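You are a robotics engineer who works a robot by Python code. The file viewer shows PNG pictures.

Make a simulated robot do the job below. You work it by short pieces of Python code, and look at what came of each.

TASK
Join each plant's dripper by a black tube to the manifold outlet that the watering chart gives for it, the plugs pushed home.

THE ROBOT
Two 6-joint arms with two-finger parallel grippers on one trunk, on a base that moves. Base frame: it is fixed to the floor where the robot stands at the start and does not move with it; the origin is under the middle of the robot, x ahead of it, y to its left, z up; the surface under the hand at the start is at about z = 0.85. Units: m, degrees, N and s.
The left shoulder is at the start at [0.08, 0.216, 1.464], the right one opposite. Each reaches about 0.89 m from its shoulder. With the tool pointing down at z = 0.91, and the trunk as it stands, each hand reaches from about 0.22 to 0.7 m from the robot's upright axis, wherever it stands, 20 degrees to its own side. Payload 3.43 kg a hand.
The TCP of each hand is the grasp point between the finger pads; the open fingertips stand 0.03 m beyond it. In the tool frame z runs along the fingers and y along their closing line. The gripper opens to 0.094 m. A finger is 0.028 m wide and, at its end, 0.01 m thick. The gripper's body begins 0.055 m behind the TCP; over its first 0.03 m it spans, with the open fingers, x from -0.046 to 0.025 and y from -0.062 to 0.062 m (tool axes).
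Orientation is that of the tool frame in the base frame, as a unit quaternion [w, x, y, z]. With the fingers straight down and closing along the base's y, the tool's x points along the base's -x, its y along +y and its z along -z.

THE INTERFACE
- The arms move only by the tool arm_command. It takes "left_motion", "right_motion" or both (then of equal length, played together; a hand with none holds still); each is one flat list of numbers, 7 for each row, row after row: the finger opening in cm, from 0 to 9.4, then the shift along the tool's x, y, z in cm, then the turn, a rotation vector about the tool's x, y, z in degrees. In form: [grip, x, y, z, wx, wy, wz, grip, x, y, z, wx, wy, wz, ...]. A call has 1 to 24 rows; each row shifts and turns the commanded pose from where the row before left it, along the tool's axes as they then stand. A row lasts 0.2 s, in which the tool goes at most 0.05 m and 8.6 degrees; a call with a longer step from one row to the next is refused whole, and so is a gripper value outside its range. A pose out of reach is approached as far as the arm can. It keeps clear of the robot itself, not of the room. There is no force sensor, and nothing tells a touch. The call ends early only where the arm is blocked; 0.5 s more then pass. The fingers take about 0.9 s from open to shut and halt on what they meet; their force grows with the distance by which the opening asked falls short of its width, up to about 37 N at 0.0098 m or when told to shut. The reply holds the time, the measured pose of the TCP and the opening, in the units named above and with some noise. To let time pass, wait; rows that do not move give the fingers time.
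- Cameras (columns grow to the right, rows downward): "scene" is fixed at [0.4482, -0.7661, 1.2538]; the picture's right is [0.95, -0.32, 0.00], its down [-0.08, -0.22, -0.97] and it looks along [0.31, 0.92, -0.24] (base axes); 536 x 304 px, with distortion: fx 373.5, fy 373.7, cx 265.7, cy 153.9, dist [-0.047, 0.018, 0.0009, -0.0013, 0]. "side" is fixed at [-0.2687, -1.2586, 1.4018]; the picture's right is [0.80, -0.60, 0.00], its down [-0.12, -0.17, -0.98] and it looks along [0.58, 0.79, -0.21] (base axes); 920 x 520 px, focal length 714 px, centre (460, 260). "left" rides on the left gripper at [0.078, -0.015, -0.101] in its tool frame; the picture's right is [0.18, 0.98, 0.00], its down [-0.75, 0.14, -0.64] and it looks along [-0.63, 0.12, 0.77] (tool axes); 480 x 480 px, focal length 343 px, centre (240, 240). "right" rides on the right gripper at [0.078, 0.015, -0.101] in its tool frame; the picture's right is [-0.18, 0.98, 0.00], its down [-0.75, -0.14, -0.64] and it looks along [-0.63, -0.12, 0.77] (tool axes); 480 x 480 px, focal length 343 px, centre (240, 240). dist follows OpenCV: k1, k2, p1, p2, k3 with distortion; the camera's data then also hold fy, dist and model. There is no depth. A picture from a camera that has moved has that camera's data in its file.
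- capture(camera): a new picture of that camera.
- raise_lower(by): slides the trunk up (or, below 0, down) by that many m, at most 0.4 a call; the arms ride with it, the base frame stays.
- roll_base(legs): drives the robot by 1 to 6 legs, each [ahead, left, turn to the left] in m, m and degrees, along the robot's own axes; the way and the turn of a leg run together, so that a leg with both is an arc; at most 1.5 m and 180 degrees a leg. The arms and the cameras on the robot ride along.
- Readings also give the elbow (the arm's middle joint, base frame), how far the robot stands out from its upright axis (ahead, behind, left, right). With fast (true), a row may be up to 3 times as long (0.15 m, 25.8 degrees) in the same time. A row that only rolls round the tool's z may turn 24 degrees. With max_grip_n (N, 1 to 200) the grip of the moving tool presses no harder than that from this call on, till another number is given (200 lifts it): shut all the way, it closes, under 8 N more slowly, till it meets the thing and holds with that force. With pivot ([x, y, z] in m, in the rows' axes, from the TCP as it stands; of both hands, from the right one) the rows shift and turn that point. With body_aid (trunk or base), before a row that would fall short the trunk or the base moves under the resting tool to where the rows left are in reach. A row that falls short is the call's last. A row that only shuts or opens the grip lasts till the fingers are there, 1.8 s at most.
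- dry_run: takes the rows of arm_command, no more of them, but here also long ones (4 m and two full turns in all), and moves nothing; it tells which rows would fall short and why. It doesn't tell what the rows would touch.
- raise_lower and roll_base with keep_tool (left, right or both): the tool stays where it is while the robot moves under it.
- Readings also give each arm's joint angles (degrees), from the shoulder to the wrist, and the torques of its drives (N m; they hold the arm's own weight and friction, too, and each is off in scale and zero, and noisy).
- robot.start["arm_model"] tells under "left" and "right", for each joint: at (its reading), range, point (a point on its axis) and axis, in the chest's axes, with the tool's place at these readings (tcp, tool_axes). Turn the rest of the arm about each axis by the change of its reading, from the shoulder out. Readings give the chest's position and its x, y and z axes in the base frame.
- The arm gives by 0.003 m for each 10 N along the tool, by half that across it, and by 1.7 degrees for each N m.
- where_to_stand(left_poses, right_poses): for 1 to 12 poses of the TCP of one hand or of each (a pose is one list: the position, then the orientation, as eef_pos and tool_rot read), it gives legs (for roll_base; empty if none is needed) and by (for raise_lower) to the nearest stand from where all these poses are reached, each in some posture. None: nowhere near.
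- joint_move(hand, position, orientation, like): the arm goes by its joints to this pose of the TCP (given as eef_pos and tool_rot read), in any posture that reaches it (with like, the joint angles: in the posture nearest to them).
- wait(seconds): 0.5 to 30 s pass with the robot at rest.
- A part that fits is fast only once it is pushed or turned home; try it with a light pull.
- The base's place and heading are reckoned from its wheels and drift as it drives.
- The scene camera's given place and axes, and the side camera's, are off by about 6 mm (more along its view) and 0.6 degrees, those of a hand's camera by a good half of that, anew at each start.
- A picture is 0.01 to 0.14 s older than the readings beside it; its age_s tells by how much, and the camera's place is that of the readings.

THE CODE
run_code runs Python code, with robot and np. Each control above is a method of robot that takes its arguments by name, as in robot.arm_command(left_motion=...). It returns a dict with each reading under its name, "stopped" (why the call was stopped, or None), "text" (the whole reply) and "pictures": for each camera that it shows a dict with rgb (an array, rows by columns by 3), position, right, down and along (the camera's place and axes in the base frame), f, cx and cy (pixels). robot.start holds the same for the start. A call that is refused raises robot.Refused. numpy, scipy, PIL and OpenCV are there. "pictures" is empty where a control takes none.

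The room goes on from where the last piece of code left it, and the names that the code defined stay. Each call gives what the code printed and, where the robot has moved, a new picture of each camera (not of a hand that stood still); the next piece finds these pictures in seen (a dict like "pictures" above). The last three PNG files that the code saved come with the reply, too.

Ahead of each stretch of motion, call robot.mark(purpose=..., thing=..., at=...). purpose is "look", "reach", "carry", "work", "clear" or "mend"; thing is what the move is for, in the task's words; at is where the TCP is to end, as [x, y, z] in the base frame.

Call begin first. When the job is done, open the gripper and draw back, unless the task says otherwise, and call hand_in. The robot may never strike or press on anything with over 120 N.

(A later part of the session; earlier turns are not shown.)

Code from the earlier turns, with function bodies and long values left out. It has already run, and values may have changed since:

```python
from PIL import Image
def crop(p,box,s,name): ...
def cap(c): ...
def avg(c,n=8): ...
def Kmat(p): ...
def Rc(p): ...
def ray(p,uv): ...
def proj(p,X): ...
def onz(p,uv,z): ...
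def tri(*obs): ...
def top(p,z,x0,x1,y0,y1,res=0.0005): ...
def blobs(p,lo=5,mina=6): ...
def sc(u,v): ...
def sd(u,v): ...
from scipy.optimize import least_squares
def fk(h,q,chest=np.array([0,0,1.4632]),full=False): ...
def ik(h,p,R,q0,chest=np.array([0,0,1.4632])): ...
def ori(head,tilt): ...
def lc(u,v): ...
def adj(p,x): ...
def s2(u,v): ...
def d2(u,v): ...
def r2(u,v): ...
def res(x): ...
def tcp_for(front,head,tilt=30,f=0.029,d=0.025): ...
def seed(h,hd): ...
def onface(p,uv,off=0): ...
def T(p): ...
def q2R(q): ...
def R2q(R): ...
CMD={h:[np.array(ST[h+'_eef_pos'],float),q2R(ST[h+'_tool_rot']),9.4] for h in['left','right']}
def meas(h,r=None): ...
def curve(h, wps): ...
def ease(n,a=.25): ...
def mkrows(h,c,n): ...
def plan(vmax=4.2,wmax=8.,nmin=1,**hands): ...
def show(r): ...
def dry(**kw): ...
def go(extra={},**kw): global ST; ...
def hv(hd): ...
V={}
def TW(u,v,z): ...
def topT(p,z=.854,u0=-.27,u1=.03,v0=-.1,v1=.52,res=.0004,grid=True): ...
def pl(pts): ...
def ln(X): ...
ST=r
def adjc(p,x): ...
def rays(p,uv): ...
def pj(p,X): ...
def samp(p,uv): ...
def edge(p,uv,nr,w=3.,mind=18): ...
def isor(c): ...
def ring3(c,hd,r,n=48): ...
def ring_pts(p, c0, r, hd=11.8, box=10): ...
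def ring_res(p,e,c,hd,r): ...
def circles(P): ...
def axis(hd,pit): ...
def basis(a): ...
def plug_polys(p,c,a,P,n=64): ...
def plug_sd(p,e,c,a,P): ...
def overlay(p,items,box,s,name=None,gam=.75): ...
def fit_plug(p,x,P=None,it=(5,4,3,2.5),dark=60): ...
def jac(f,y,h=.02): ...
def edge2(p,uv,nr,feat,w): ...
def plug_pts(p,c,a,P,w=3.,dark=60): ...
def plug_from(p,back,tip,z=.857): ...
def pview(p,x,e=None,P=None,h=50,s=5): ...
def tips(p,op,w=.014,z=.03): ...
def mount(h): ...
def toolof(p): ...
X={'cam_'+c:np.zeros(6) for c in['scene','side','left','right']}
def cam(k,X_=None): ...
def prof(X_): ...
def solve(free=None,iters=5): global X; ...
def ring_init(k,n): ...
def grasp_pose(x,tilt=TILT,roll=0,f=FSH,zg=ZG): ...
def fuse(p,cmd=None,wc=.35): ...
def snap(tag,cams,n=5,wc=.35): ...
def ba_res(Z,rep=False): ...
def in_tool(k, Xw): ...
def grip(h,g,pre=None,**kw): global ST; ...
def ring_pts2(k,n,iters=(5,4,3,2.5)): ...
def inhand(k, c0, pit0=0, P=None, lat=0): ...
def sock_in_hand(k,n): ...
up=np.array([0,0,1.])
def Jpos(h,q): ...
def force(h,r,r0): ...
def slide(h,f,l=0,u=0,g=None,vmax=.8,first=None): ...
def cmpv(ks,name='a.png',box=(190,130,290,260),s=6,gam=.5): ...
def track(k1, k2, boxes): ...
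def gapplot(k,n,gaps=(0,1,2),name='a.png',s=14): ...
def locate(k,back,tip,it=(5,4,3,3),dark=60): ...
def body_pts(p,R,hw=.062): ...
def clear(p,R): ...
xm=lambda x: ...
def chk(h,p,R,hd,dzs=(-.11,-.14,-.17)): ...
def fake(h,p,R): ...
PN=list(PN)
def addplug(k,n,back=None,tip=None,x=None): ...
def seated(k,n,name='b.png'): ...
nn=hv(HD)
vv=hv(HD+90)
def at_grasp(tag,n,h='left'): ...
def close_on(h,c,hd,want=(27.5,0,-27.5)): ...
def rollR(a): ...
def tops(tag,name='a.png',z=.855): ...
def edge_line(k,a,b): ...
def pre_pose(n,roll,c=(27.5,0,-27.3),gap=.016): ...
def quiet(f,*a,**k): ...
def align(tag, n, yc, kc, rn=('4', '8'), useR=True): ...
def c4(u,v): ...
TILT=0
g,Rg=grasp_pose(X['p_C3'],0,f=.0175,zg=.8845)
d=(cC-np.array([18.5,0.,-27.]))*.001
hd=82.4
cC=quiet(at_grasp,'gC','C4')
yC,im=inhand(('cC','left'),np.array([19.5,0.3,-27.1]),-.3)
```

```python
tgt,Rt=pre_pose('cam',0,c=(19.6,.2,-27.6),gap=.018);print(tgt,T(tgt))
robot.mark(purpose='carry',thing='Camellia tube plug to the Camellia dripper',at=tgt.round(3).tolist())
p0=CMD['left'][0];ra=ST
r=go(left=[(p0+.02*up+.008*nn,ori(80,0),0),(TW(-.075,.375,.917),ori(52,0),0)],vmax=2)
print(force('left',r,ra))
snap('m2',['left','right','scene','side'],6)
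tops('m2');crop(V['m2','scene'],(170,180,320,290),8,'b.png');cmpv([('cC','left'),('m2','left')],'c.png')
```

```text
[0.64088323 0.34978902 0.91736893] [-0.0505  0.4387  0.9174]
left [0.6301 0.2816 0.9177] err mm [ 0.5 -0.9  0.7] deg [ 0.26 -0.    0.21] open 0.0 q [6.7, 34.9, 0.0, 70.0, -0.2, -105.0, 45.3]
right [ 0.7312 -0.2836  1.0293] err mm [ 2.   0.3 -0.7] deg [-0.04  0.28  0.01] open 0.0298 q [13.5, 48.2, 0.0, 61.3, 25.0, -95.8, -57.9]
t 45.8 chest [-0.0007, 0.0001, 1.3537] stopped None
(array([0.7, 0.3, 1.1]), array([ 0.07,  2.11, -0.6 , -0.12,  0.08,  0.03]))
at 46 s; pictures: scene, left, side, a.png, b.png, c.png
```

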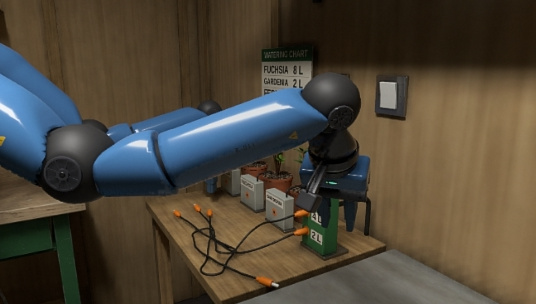

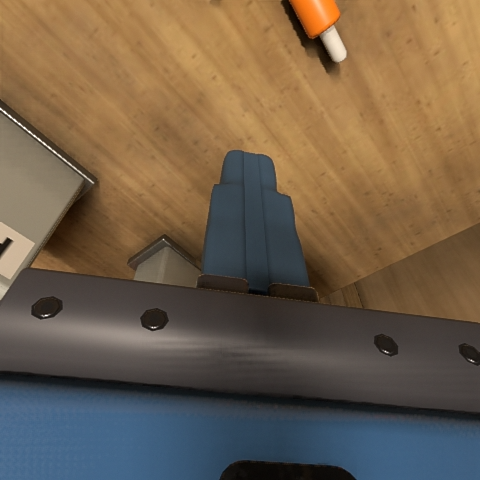

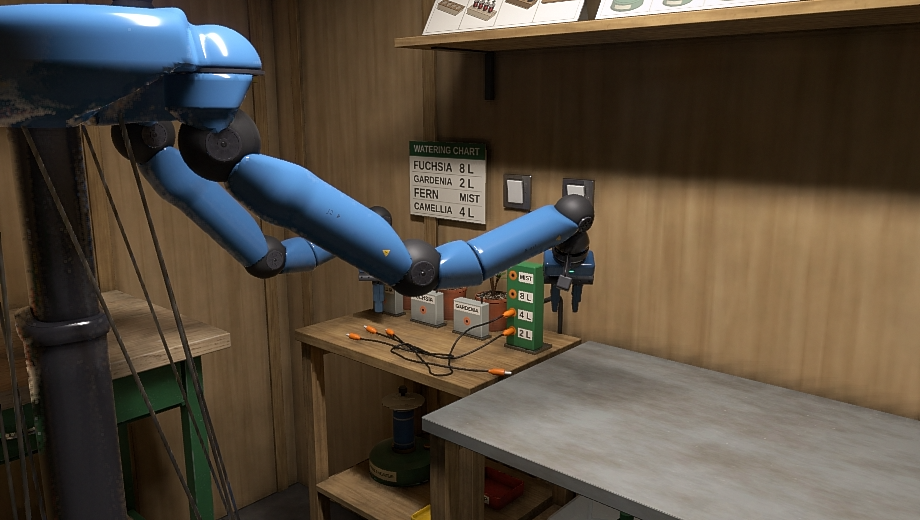

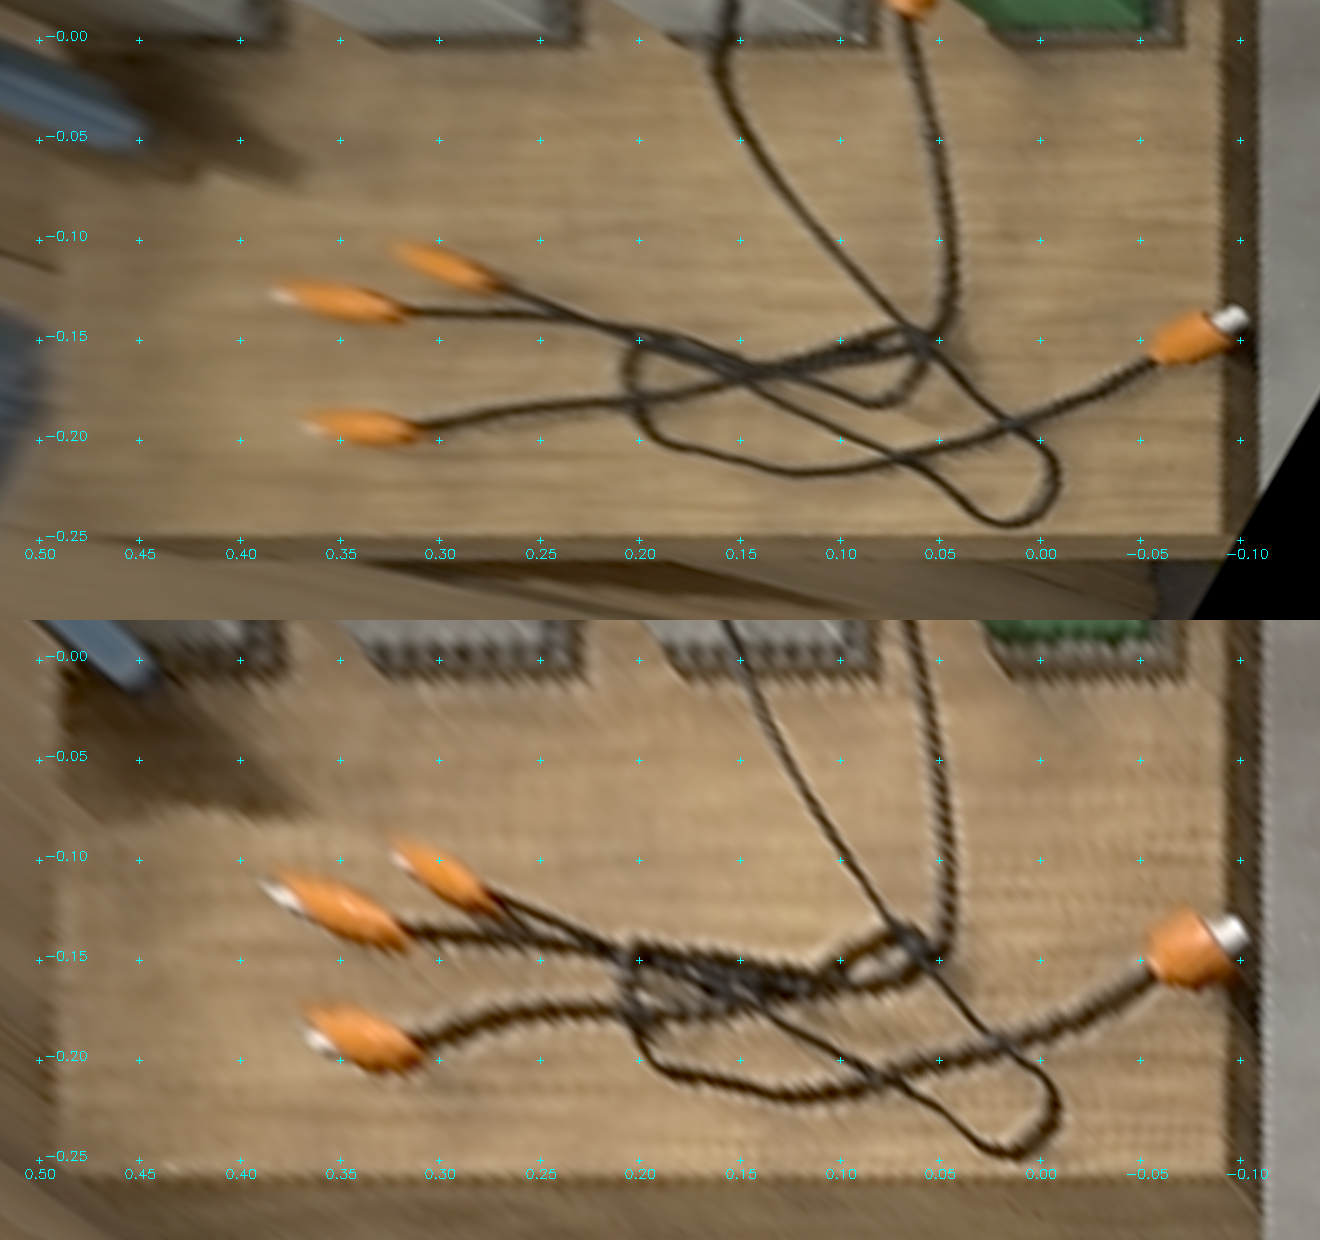

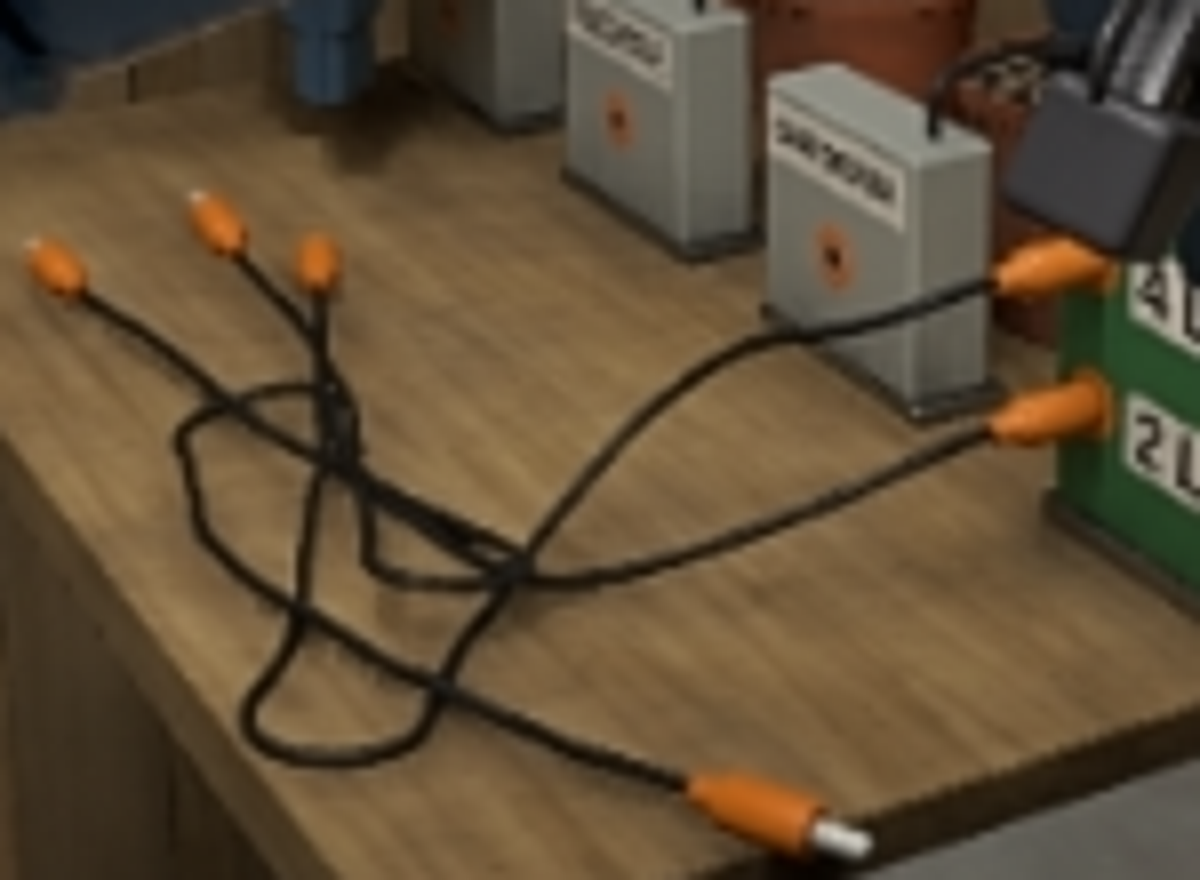

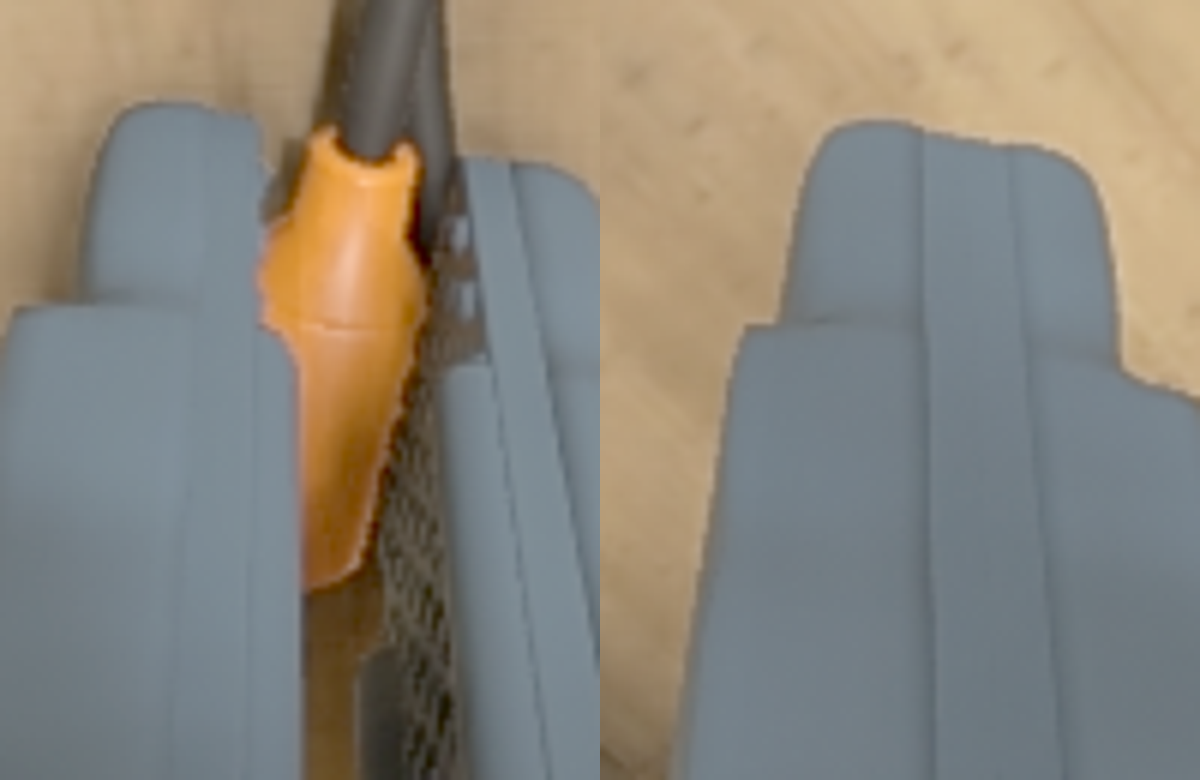

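```python
xg=np.r_[TW(-.111,.30,.8574),79,0]
g,Rg=grasp_pose(xm(xg),0,f=.0185,zg=.8815)
robot.mark(purpose='mend',thing='slipped plug of the Camellia tube',at=g.round(3).tolist())
go(left=[(g+.03*up+.018*hv(79),Rg,2.6)])
snap('hC2',['left'],8)
crop((255*(V['hC2','left']['rgb']/255.)**.7).astype(np.uint8),(130,0,370,260),4,'b.png')
print(pj(cam(('hC2','left')),[xg[:3]-.034*hv(79),xg[:3]+.0136*hv(79)]))
```

```text
left [0.6109 0.201  0.9125] err mm [ 1.7 -0.4  1. ] deg [0.18 0.15 0.04] open 0.026 q [-1.7, 30.7, 0.0, 76.3, -0.1, -107.0, 80.8]
right [ 0.7313 -0.2838  1.0292] err mm [ 2.1  0.1 -0.8] deg [-0.04  0.28  0.01] open 0.0298 q [13.5, 48.2, 0.0, 61.3, 24.9, -95.8, -57.9]
t 47.1 chest [-0.0006, -0.0001, 1.3537] stopped None
[[261.5588344   86.04485322]
 [240.93119282 181.02285537]]
at 47 s; pictures: scene, left, side, b.png
```

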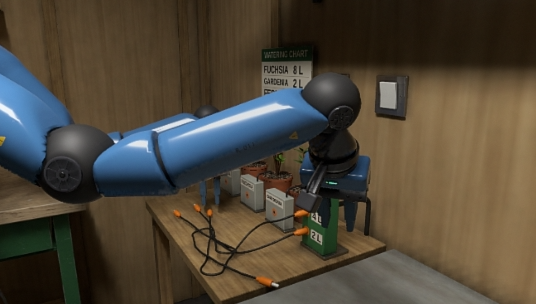

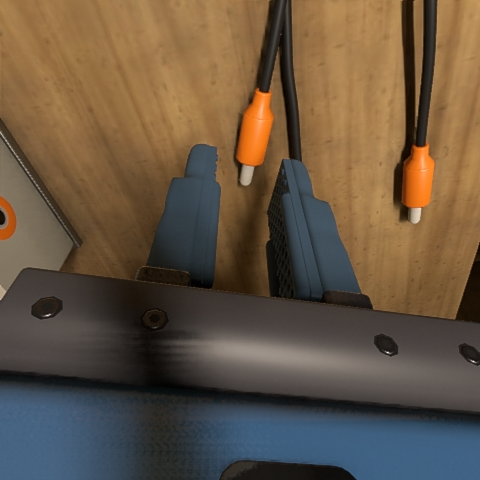

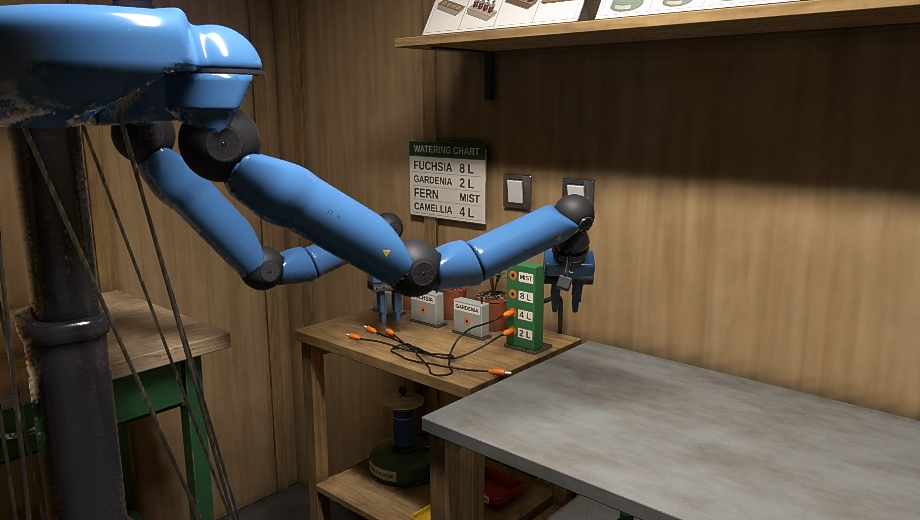

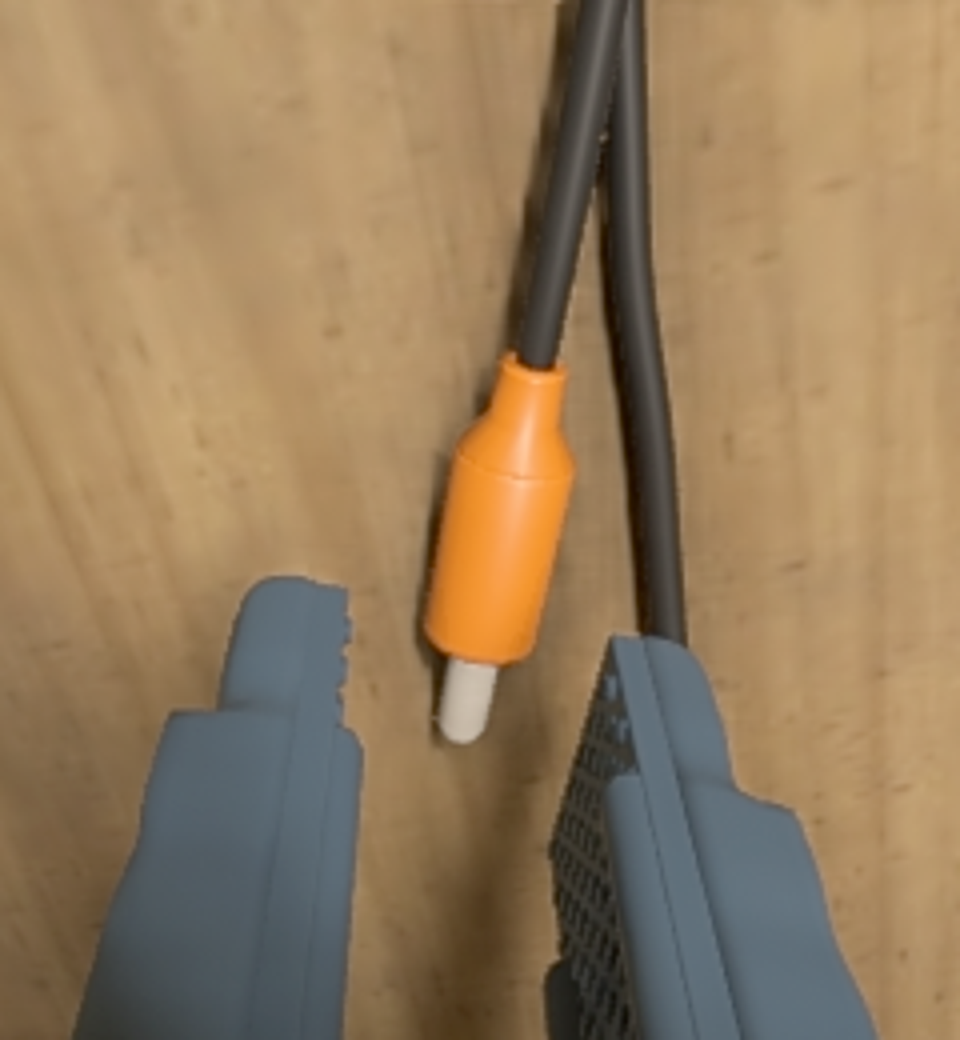

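```python
k=('hC2','left');Image.fromarray(addplug(k,'C5',(130+535/4,360/4),(130+462/4,735/4))).save('a.png')
quiet(solve,lambda q:q==('v',k) or q=='p_C5',3);x=X['p_C5'];print(x)
cC=ori(0,0)@in_tool(k,x[:3]*.001)*1000;print(cC)
for u,v in[(626,150),(632,280),(645,400),(655,500),(663,620)]:
    q=onz(cam(k),(130+u/4,v/4),.8528)*1000-x[:3];print('tube: along',round(q@hv(x[3]),1),'beside',round(q@hv(x[3]+90),1))
q=X['p_B3'][:3]-34.3*hv(X['p_B3'][3])-x[:3];print('B neck',q@hv(x[3]),q@hv(x[3]+90))
```

```text
C5 [ 0.6075  0.2037  0.8573 80.1313  0.    ] [-0.1124  0.3021  0.8573] 205
[607.4762494  203.78660963 857.2425842   80.16083533  -0.4999806 ]
[  2.06151152   3.64212505 -55.55380474]
tube: along -54.4 beside 5.3
tube: along -42.6 beside 9.0
tube: along -30.6 beside 13.7
tube: along -19.5 beside 17.9
tube: along -4.6 beside 23.0
B neck 9.410062705438369 29.8076921500611
at 47 s; pictures: a.png
```

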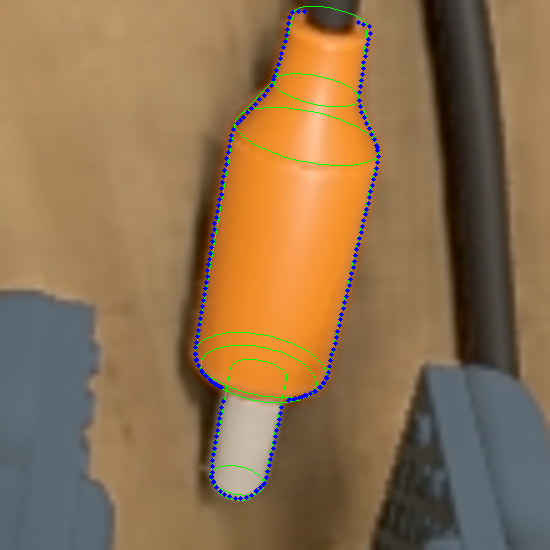

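```python
hd=X['p_C5'][3];Rg=ori(hd,0)
def rel(c,want,hd): d=(c-np.array(want))*.001;return d[0]*hv(hd)+d[1]*hv(hd+90)+d[2]*up
p0=CMD['left'][0];h0=79
go(left=[(p0+rel(cC,(-9,0.6,-34),h0)-.0002*hv(hd+90),Rg,2.0),(p0+rel(cC,(-8,.6,-24.8),h0),Rg,2.0),(p0+rel(cC,(18,.6,-24.6),h0)-.0005*hv(hd+90),Rg,2.0)],vmax=1.0)
PN.append('C6');X['p_C6']=X['p_C5'].copy()
cC2=quiet(at_grasp,'gC2','C6');print(cC2,X['p_C6'],X['p_C5'])
crop((255*(V['gC2','left']['rgb']/255.)**.7).astype(np.uint8),(150,60,350,260),5,'b.png')
```

```text
left [0.6048 0.187  0.8839] err mm [1.2 0.8 3.4] deg [ 0.26  0.22 -0.23] open 0.0199 q [-3.3, 29.1, 0.0, 73.4, -0.3, -102.9, 83.2]
right [ 0.7308 -0.2834  1.0296] err mm [ 1.6  0.5 -0.4] deg [-0.06  0.27  0.11] open 0.0298 q [13.5, 48.2, 0.0, 61.3, 24.9, -95.8, -57.9]
t 49.4 chest [-0.0001, -0.0003, 1.353] stopped None
[ 10.14353021  -1.22896841 -24.77095628] [607.46877728 196.35433828 857.37109258  81.6078896   -0.62208809] [607.4762494  203.78660963 857.2425842   80.16083533  -0.4999806 ]
at 50 s; pictures: scene, left, side, a.png, b.png
```

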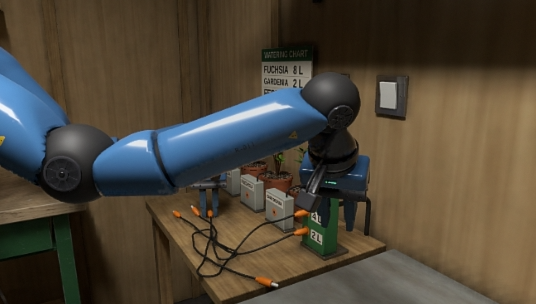

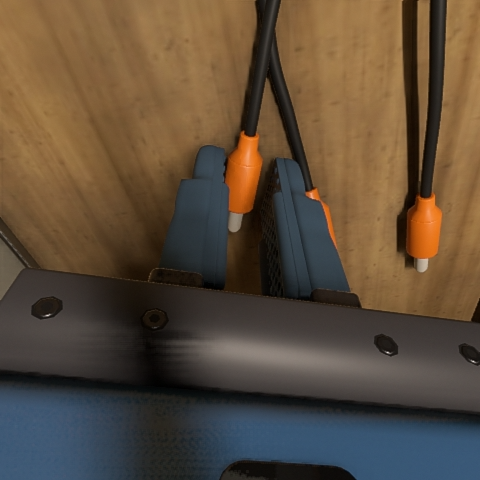

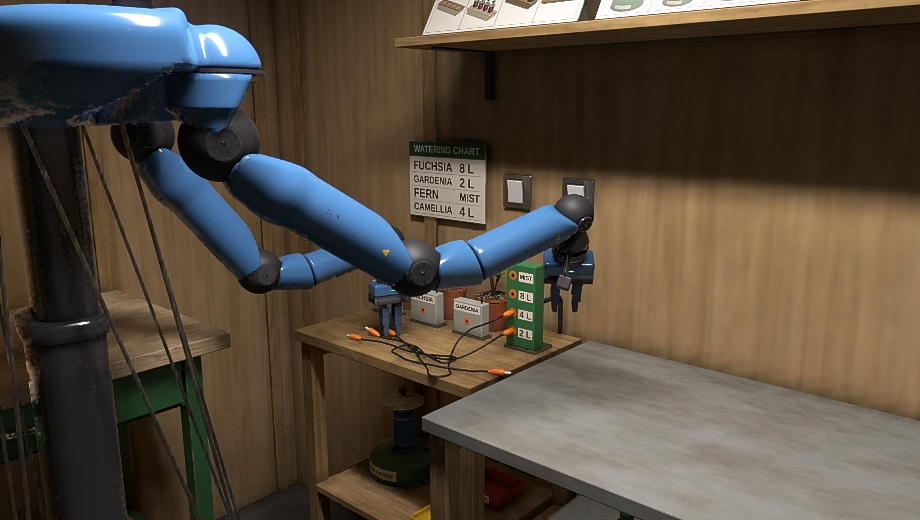

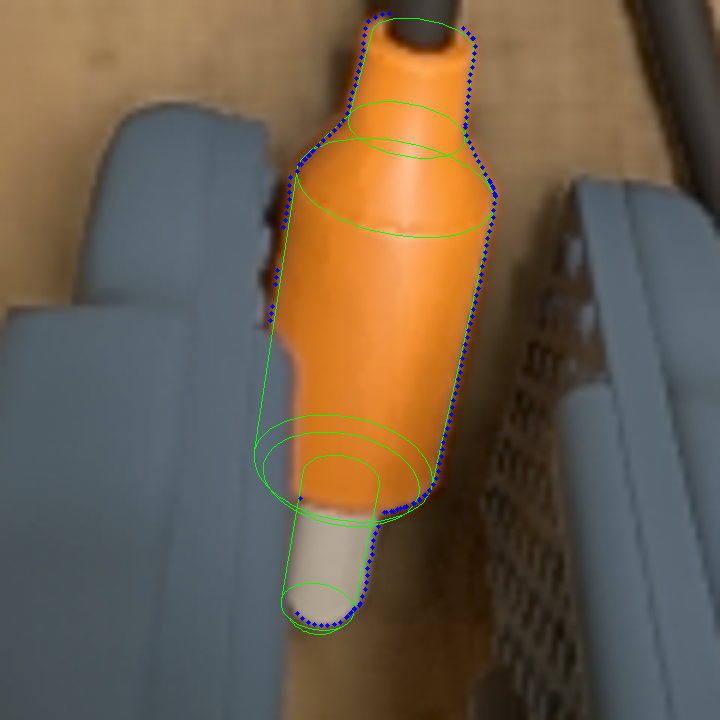

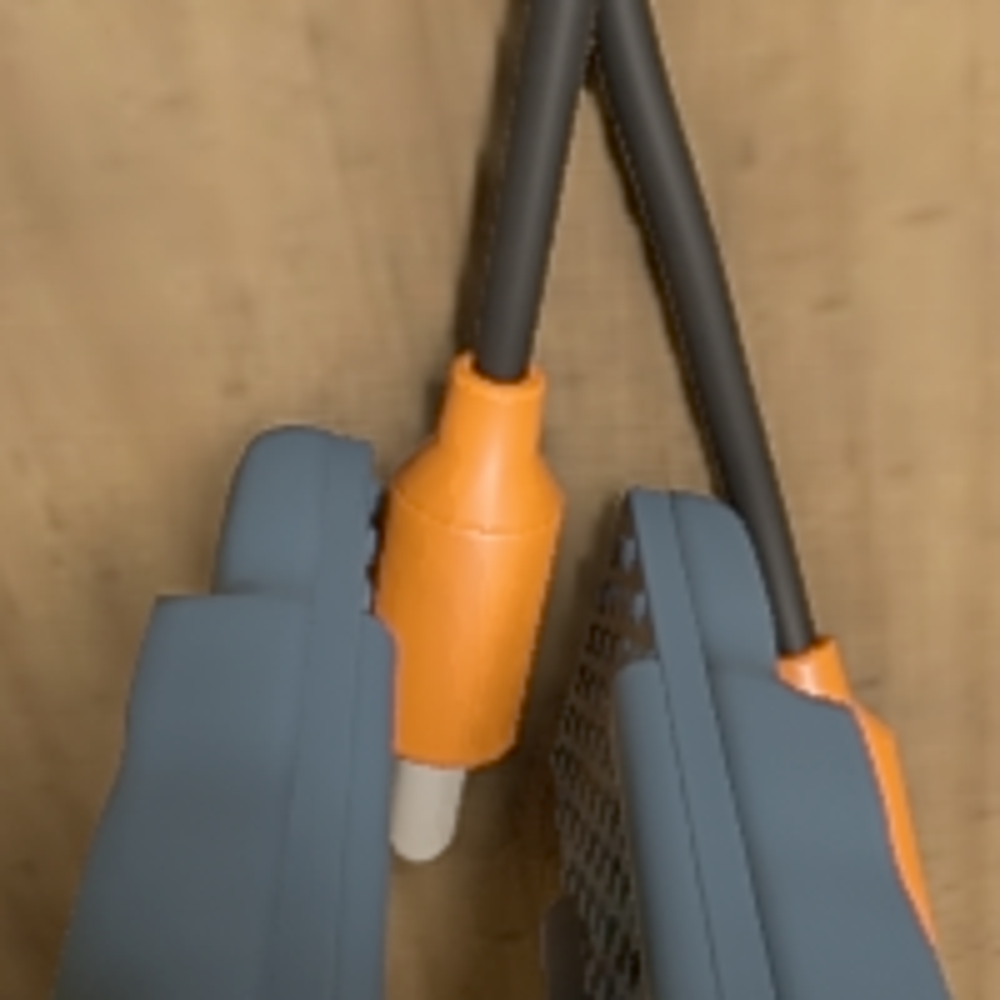

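```python
k=('gC2','left');print('cmd',CMD['left'][0],'cam-derived',V[k]['raw'][0],'tcp',V[k]['tcp'][0],'joints',fk('left',ST['left_joint angles'],np.array(ST['chest position']))[0])
print('earlier',V['gC','left']['cmd'][0],V['gC','left']['raw'][0],V['gC','left']['tcp'][0],fk('left',[-3.9,27.4,0,76.5,0,-104,86.3],np.array([-.0007,.0001,1.3537]))[0])
print(force('left',ST,ra))
def inhand_free(k,y0,P=None,pin=True,ws=(4,3,2.5),pitsd=1.):
    P=P or prof(X);q=adjc(V[k],X['cam_'+k[1]]);t,R=toolof(V[k]);Mx=R@ori(0,TILT).T
    def pose(y): return t+Mx@y[:3]*.001,Mx@axis(y[4],y[3])
    y=np.array(y0,float)
    for w in ws:
        e=plug_pts(q,*pose(y),P,w)
        f=lambda y:np.r_[plug_sd(q,e,*pose(y),P).min(0)/.4/np.sqrt(len(e)/8),(y[3]-y0[3])/pitsd]
        y=least_squares(f,y,jac=lambda y:jac(f,y),loss='soft_l1').x
    return y,overlay(q,[(h,(0,255,0),1) for h in plug_polys(q,*pose(y),P)]+[(e,(0,0,255),0)],(190,120,290,260),6,gam=.7)
ims=[]
for kk,y0 in[(k,[10,-1.2,-25,0,1]),(('gC','left'),[19.5,1.4,-27,0,0]),(('hC2','left'),[2,3.6,-55.5,0,1]),(('hC','left'),[18.3,-1.3,-46.5,0,0])]:
    y,im=inhand_free(kk,y0);print(kk,y.round(2));ims.append(im)
Image.fromarray(np.hstack(ims[:2])).save('a.png')
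print(track(('gC','left'),k,[(20,20,80,80),(120,30,180,90),(420,20,470,70)]))
```

```text
cmd [0.60364478 0.18620679 0.8805462 ] cam-derived [0.60532899 0.18630349 0.88260772] tcp [0.6048 0.187  0.8839] joints [0.60414386 0.1860629  0.88225752]
earlier [0.59665851 0.18222393 0.88503175] [0.59668843 0.18058544 0.8858451 ] [0.595  0.1809 0.8837] [0.59438919 0.18052432 0.88465377]
(array([-0.5, -2.9, -3.8]), array([-1.64, -1.46, -1.54,  0.55,  0.03,  0.14]))
('gC2', 'left') [ 10.16  -0.84 -25.85  -1.14   2.3 ]
('gC', 'left') [ 18.88   1.2  -26.23  -0.64  -0.02]
('hC2', 'left') [  2.27   3.7  -55.99  -0.42   1.06]
('hC', 'left') [ 17.56  -1.5  -45.22  -0.55  -0.25]
[[-16.23112656  -0.7576979    0.79790509]
 [ 16.44704872 -12.78114131   0.86987287]
 [ -9.63193649  45.8121649    0.65762484]]
at 50 s; pictures: a.png
```

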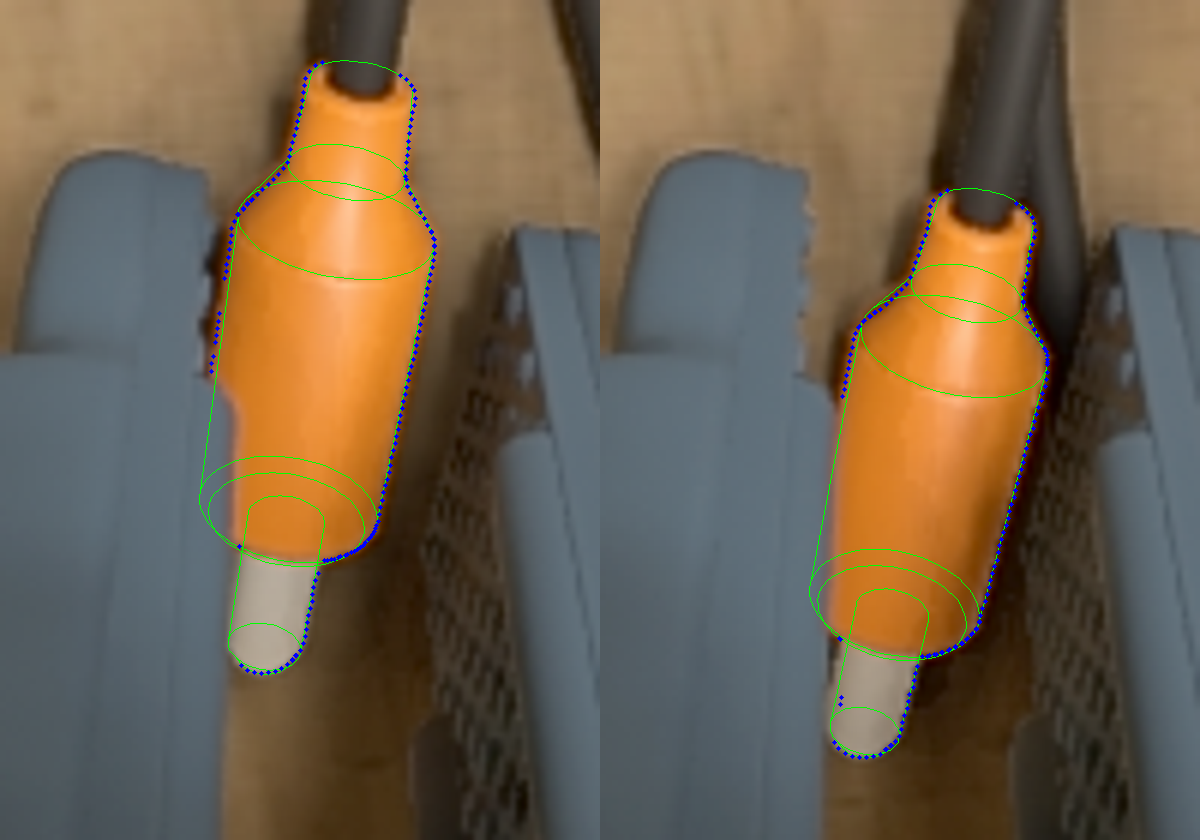

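```python
q=adjc(V[k],X['cam_left']);t,R=toolof(V[k]);Mx=R@ori(0,0).T
def lev(uv,zz):
    d=Mx.T@rays(q,np.array(uv))[0];o=Mx.T@(q['position']-t)*1000;return (o+d*(zz-o[2])/d[2]).round(1)
for u,v,zs in[(625,30,(-30.5,)),(680,250,(-30.5,-28)),(730,440,(-30.5,-28)),(770,560,(-30.5,-28,-26)),(800,640,(-28,-26))]:
    print((u,v),[lev((150+u/5,60+v/5),z).tolist() for z in zs])
V[k]['rgb']=avg('left',16)['rgb']
overlay(V[k],[],(250,110,350,230),9,'a.png',gam=.6)
crop(avg('scene',10),(180,195,230,235),20,'b.png');crop(avg('side',10),(355,320,415,350),20,'c.png')
```

```text
(625, 30) [[-47.5, 1.9, -30.5]]
(680, 250) [[-33.4, 9.8, -30.5], [-34.2, 9.3, -28.0]]
(730, 440) [[-19.3, 17.9, -30.5], [-20.4, 17.3, -28.0]]
(770, 560) [[-9.4, 24.5, -30.5], [-10.6, 23.7, -28.0], [-11.6, 23.1, -26.0]]
(800, 640) [[-3.6, 28.6, -28.0], [-4.7, 27.9, -26.0]]
at 50 s; pictures: a.png, b.png, c.png
```

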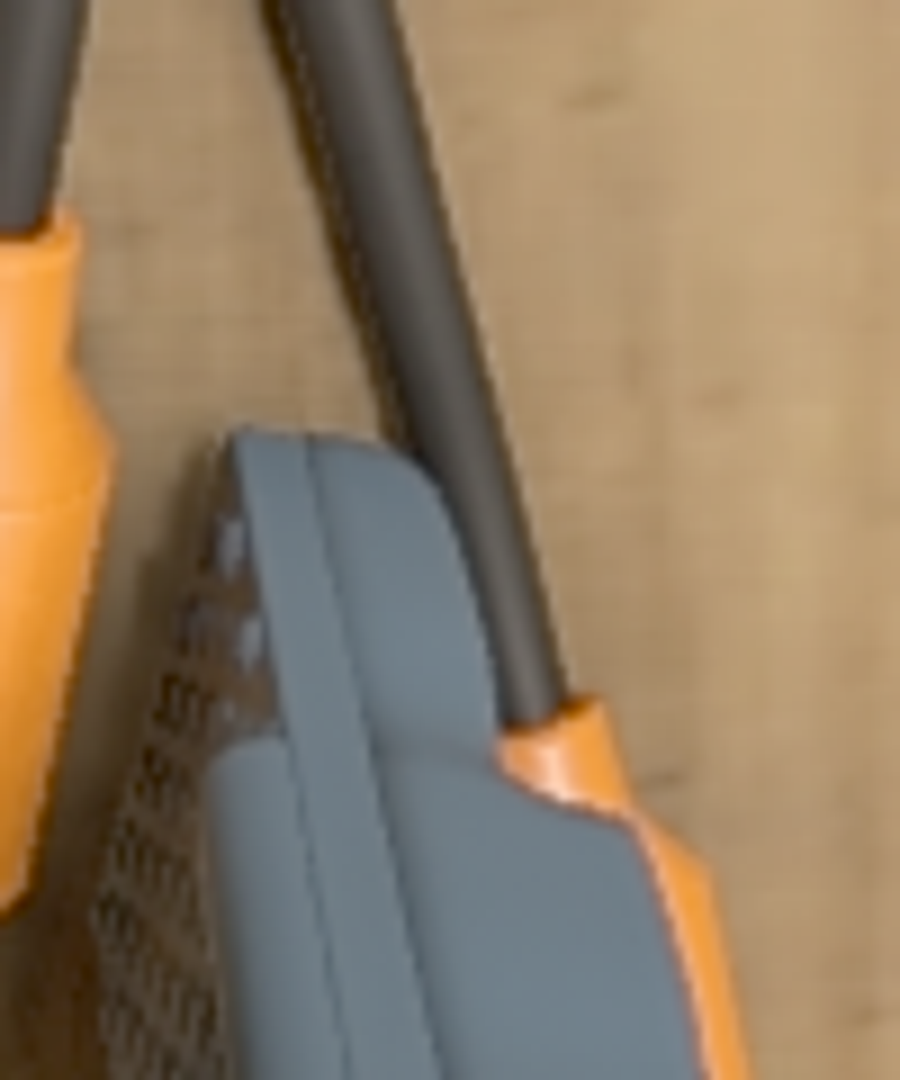

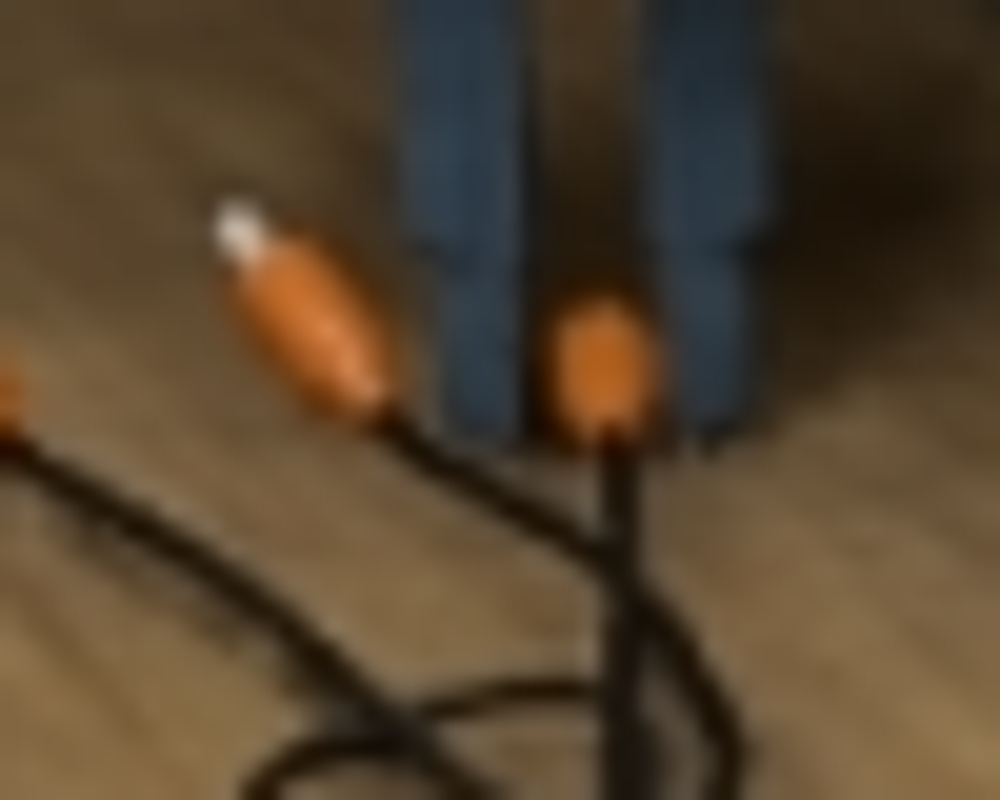

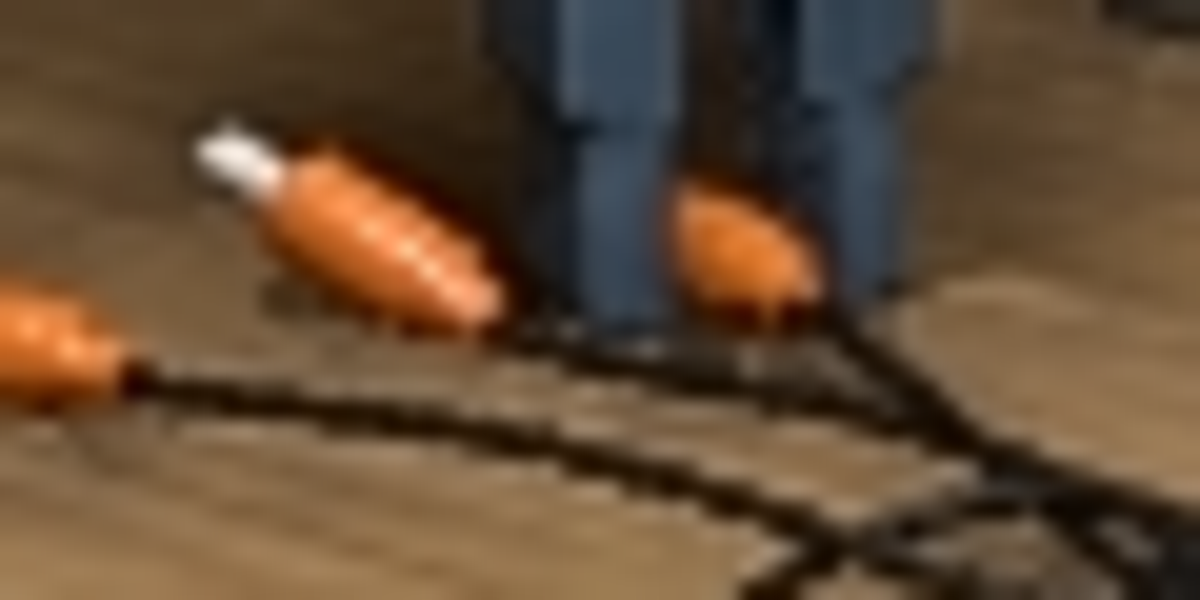

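```python
p0=CMD['left'][0];f_,l_=hv(hd)*.001,hv(hd+90)*.001
go(left=[(p0+.0035*up-1*l_,Rg,2.0),(p0+.0035*up-9.5*l_,Rg,2.0),(p0+.001*up-7.5*l_-8.5*f_,Rg,2.0)],vmax=.5)
snap('gC3',['left'],8,wc=0);k=('gC3','left')
y,im=inhand_free(k,[18,1,-25,0,0],ws=(9,7,5,4,3,2.5));print(y.round(2),V[k]['raw'][0],force('left',ST,ra))
Image.fromarray(im).save('a.png');overlay(V[k],[],(170,60,370,260),5,'b.png',gam=.7);
```

```text
left [0.6101 0.176  0.8833] err mm [ 0.5 -0.6  1.8] deg [ 0.18  0.15 -0.23] open 0.0199 q [-4.3, 30.1, 0.0, 71.8, -0.1, -102.1, 84.3]
right [ 0.7313 -0.2836  1.0293] err mm [ 2.1  0.3 -0.7] deg [-0.01  0.29 -0.09] open 0.0298 q [13.5, 48.2, 0.0, 61.3, 25.0, -95.8, -57.9]
t 51.3 chest [0.0012, -0.0, 1.3524] stopped None
[ 18.94  -0.35 -24.21  -2.27  -3.06] [0.61217091 0.17597389 0.88408362] (array([ 0.5, -0.3, -0. ]), array([-0.18,  0.71, -0.27,  0.  ,  0.1 ,  0.01]))
at 51 s; pictures: scene, left, side, a.png, b.png
```

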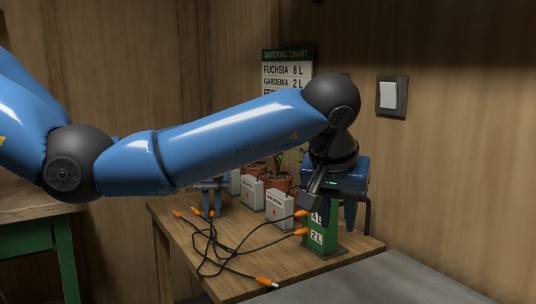

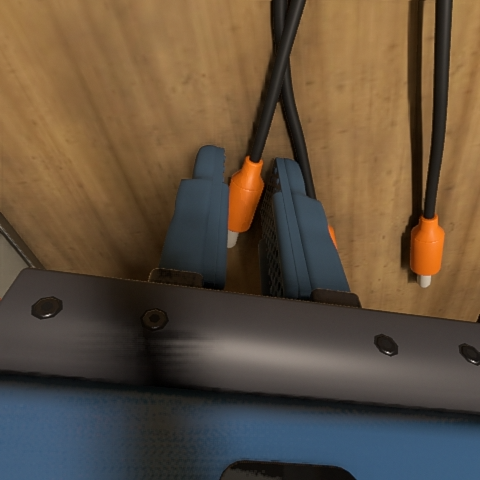

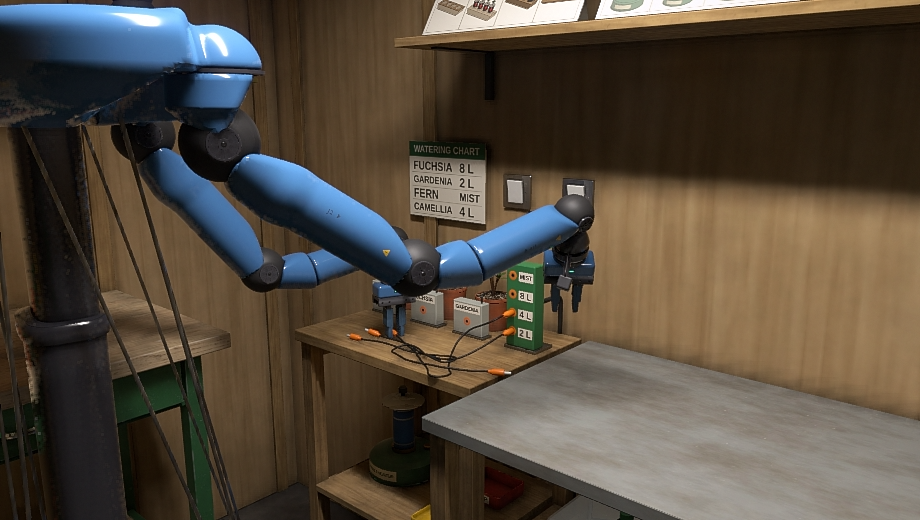

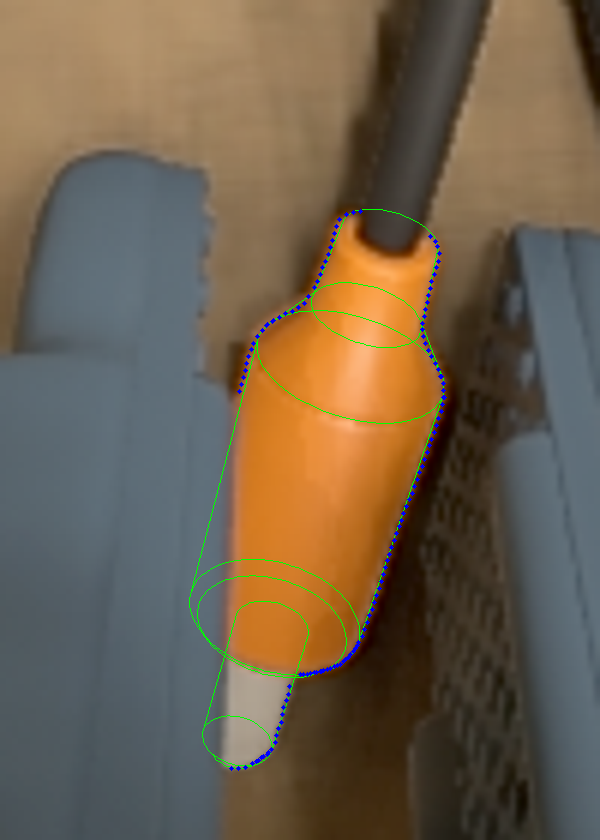

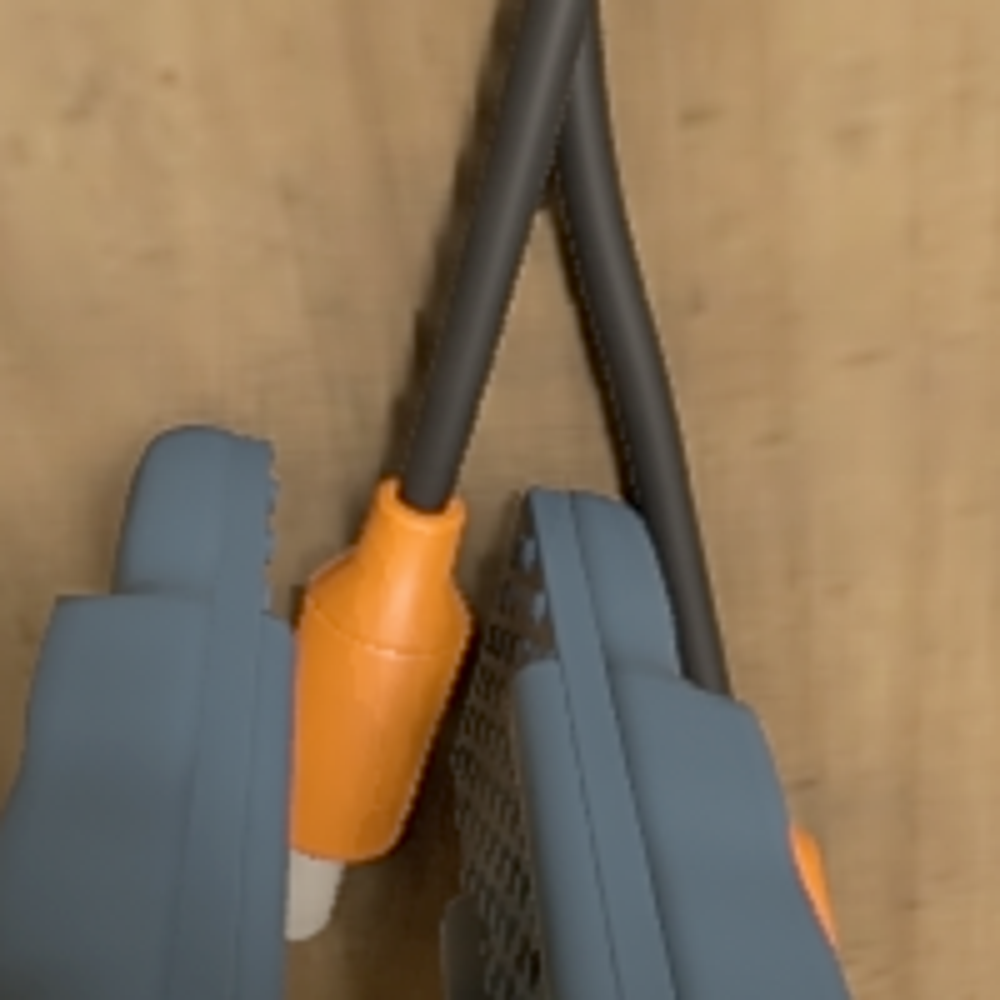

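```python
grip('left',0,pre=-.0008*up)
snap('cC2',['left'],8,wc=0);yC,im=inhand(('cC2','left'),np.array([19.2,0.3,-24.5]),-.5);print(yC.round(2),force('left',ST,ra));Image.fromarray(im).save('a.png')
if .011<ST['left_opening']<.015:
    robot.mark(purpose='carry',thing='Camellia tube plug to the Camellia dripper',at=tgt.round(3).tolist())
    p0=CMD['left'][0]
    r=go(left=[(p0+.02*up+.012*nn+.012*vv,ori(76,0),0),(TW(-.08,.345,.912),ori(62,0),0)],vmax=2)
    print(force('left',r,ra))
    snap('m3',['left','right','scene','side'],6)
    tops('m3','b.png');cmpv([('cC2','left'),('m3','left')],'c.png')
```

```text
left [0.6104 0.1759 0.883 ] err mm [ 0.8 -0.7  2.3] deg [ 0.18  0.15 -0.23] open 0.0126 q [-4.3, 30.1, 0.0, 71.6, -0.1, -102.0, 84.3]
right [ 0.7312 -0.2837  1.0293] err mm [ 2.   0.2 -0.7] deg [-0.01  0.29 -0.09] open 0.0298 q [13.5, 48.2, 0.0, 61.3, 25.0, -95.8, -57.9]
t 52.2 chest [0.0011, -0.0001, 1.3524] stopped None
[ 19.52   0.4  -24.07  -1.01   0.95] (array([ 0.3, -0. ,  0.5]), array([-0.08,  0.94, -0.22, -0.05,  0.03,  0.  ]))
left [0.6306 0.2504 0.9131] err mm [-0.1 -1.7  1.1] deg [-0.08 -0.31  0.1 ] open 0.0126 q [3.7, 34.3, 0.0, 70.1, 0.0, -104.2, 58.4]
right [ 0.7313 -0.2835  1.0293] err mm [ 2.1  0.4 -0.7] deg [-0.01  0.29 -0.09] open 0.0298 q [13.5, 48.2, 0.0, 61.3, 25.0, -95.8, -57.9]
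t 53.8 chest [0.0012, 0.0001, 1.3524] stopped None
(array([0.1, 0.3, 2.5]), array([-0.1 ,  2.32,  0.03, -0.14, -0.02,  0.04]))
at 54 s; pictures: scene, left, side, a.png, b.png, c.png
```

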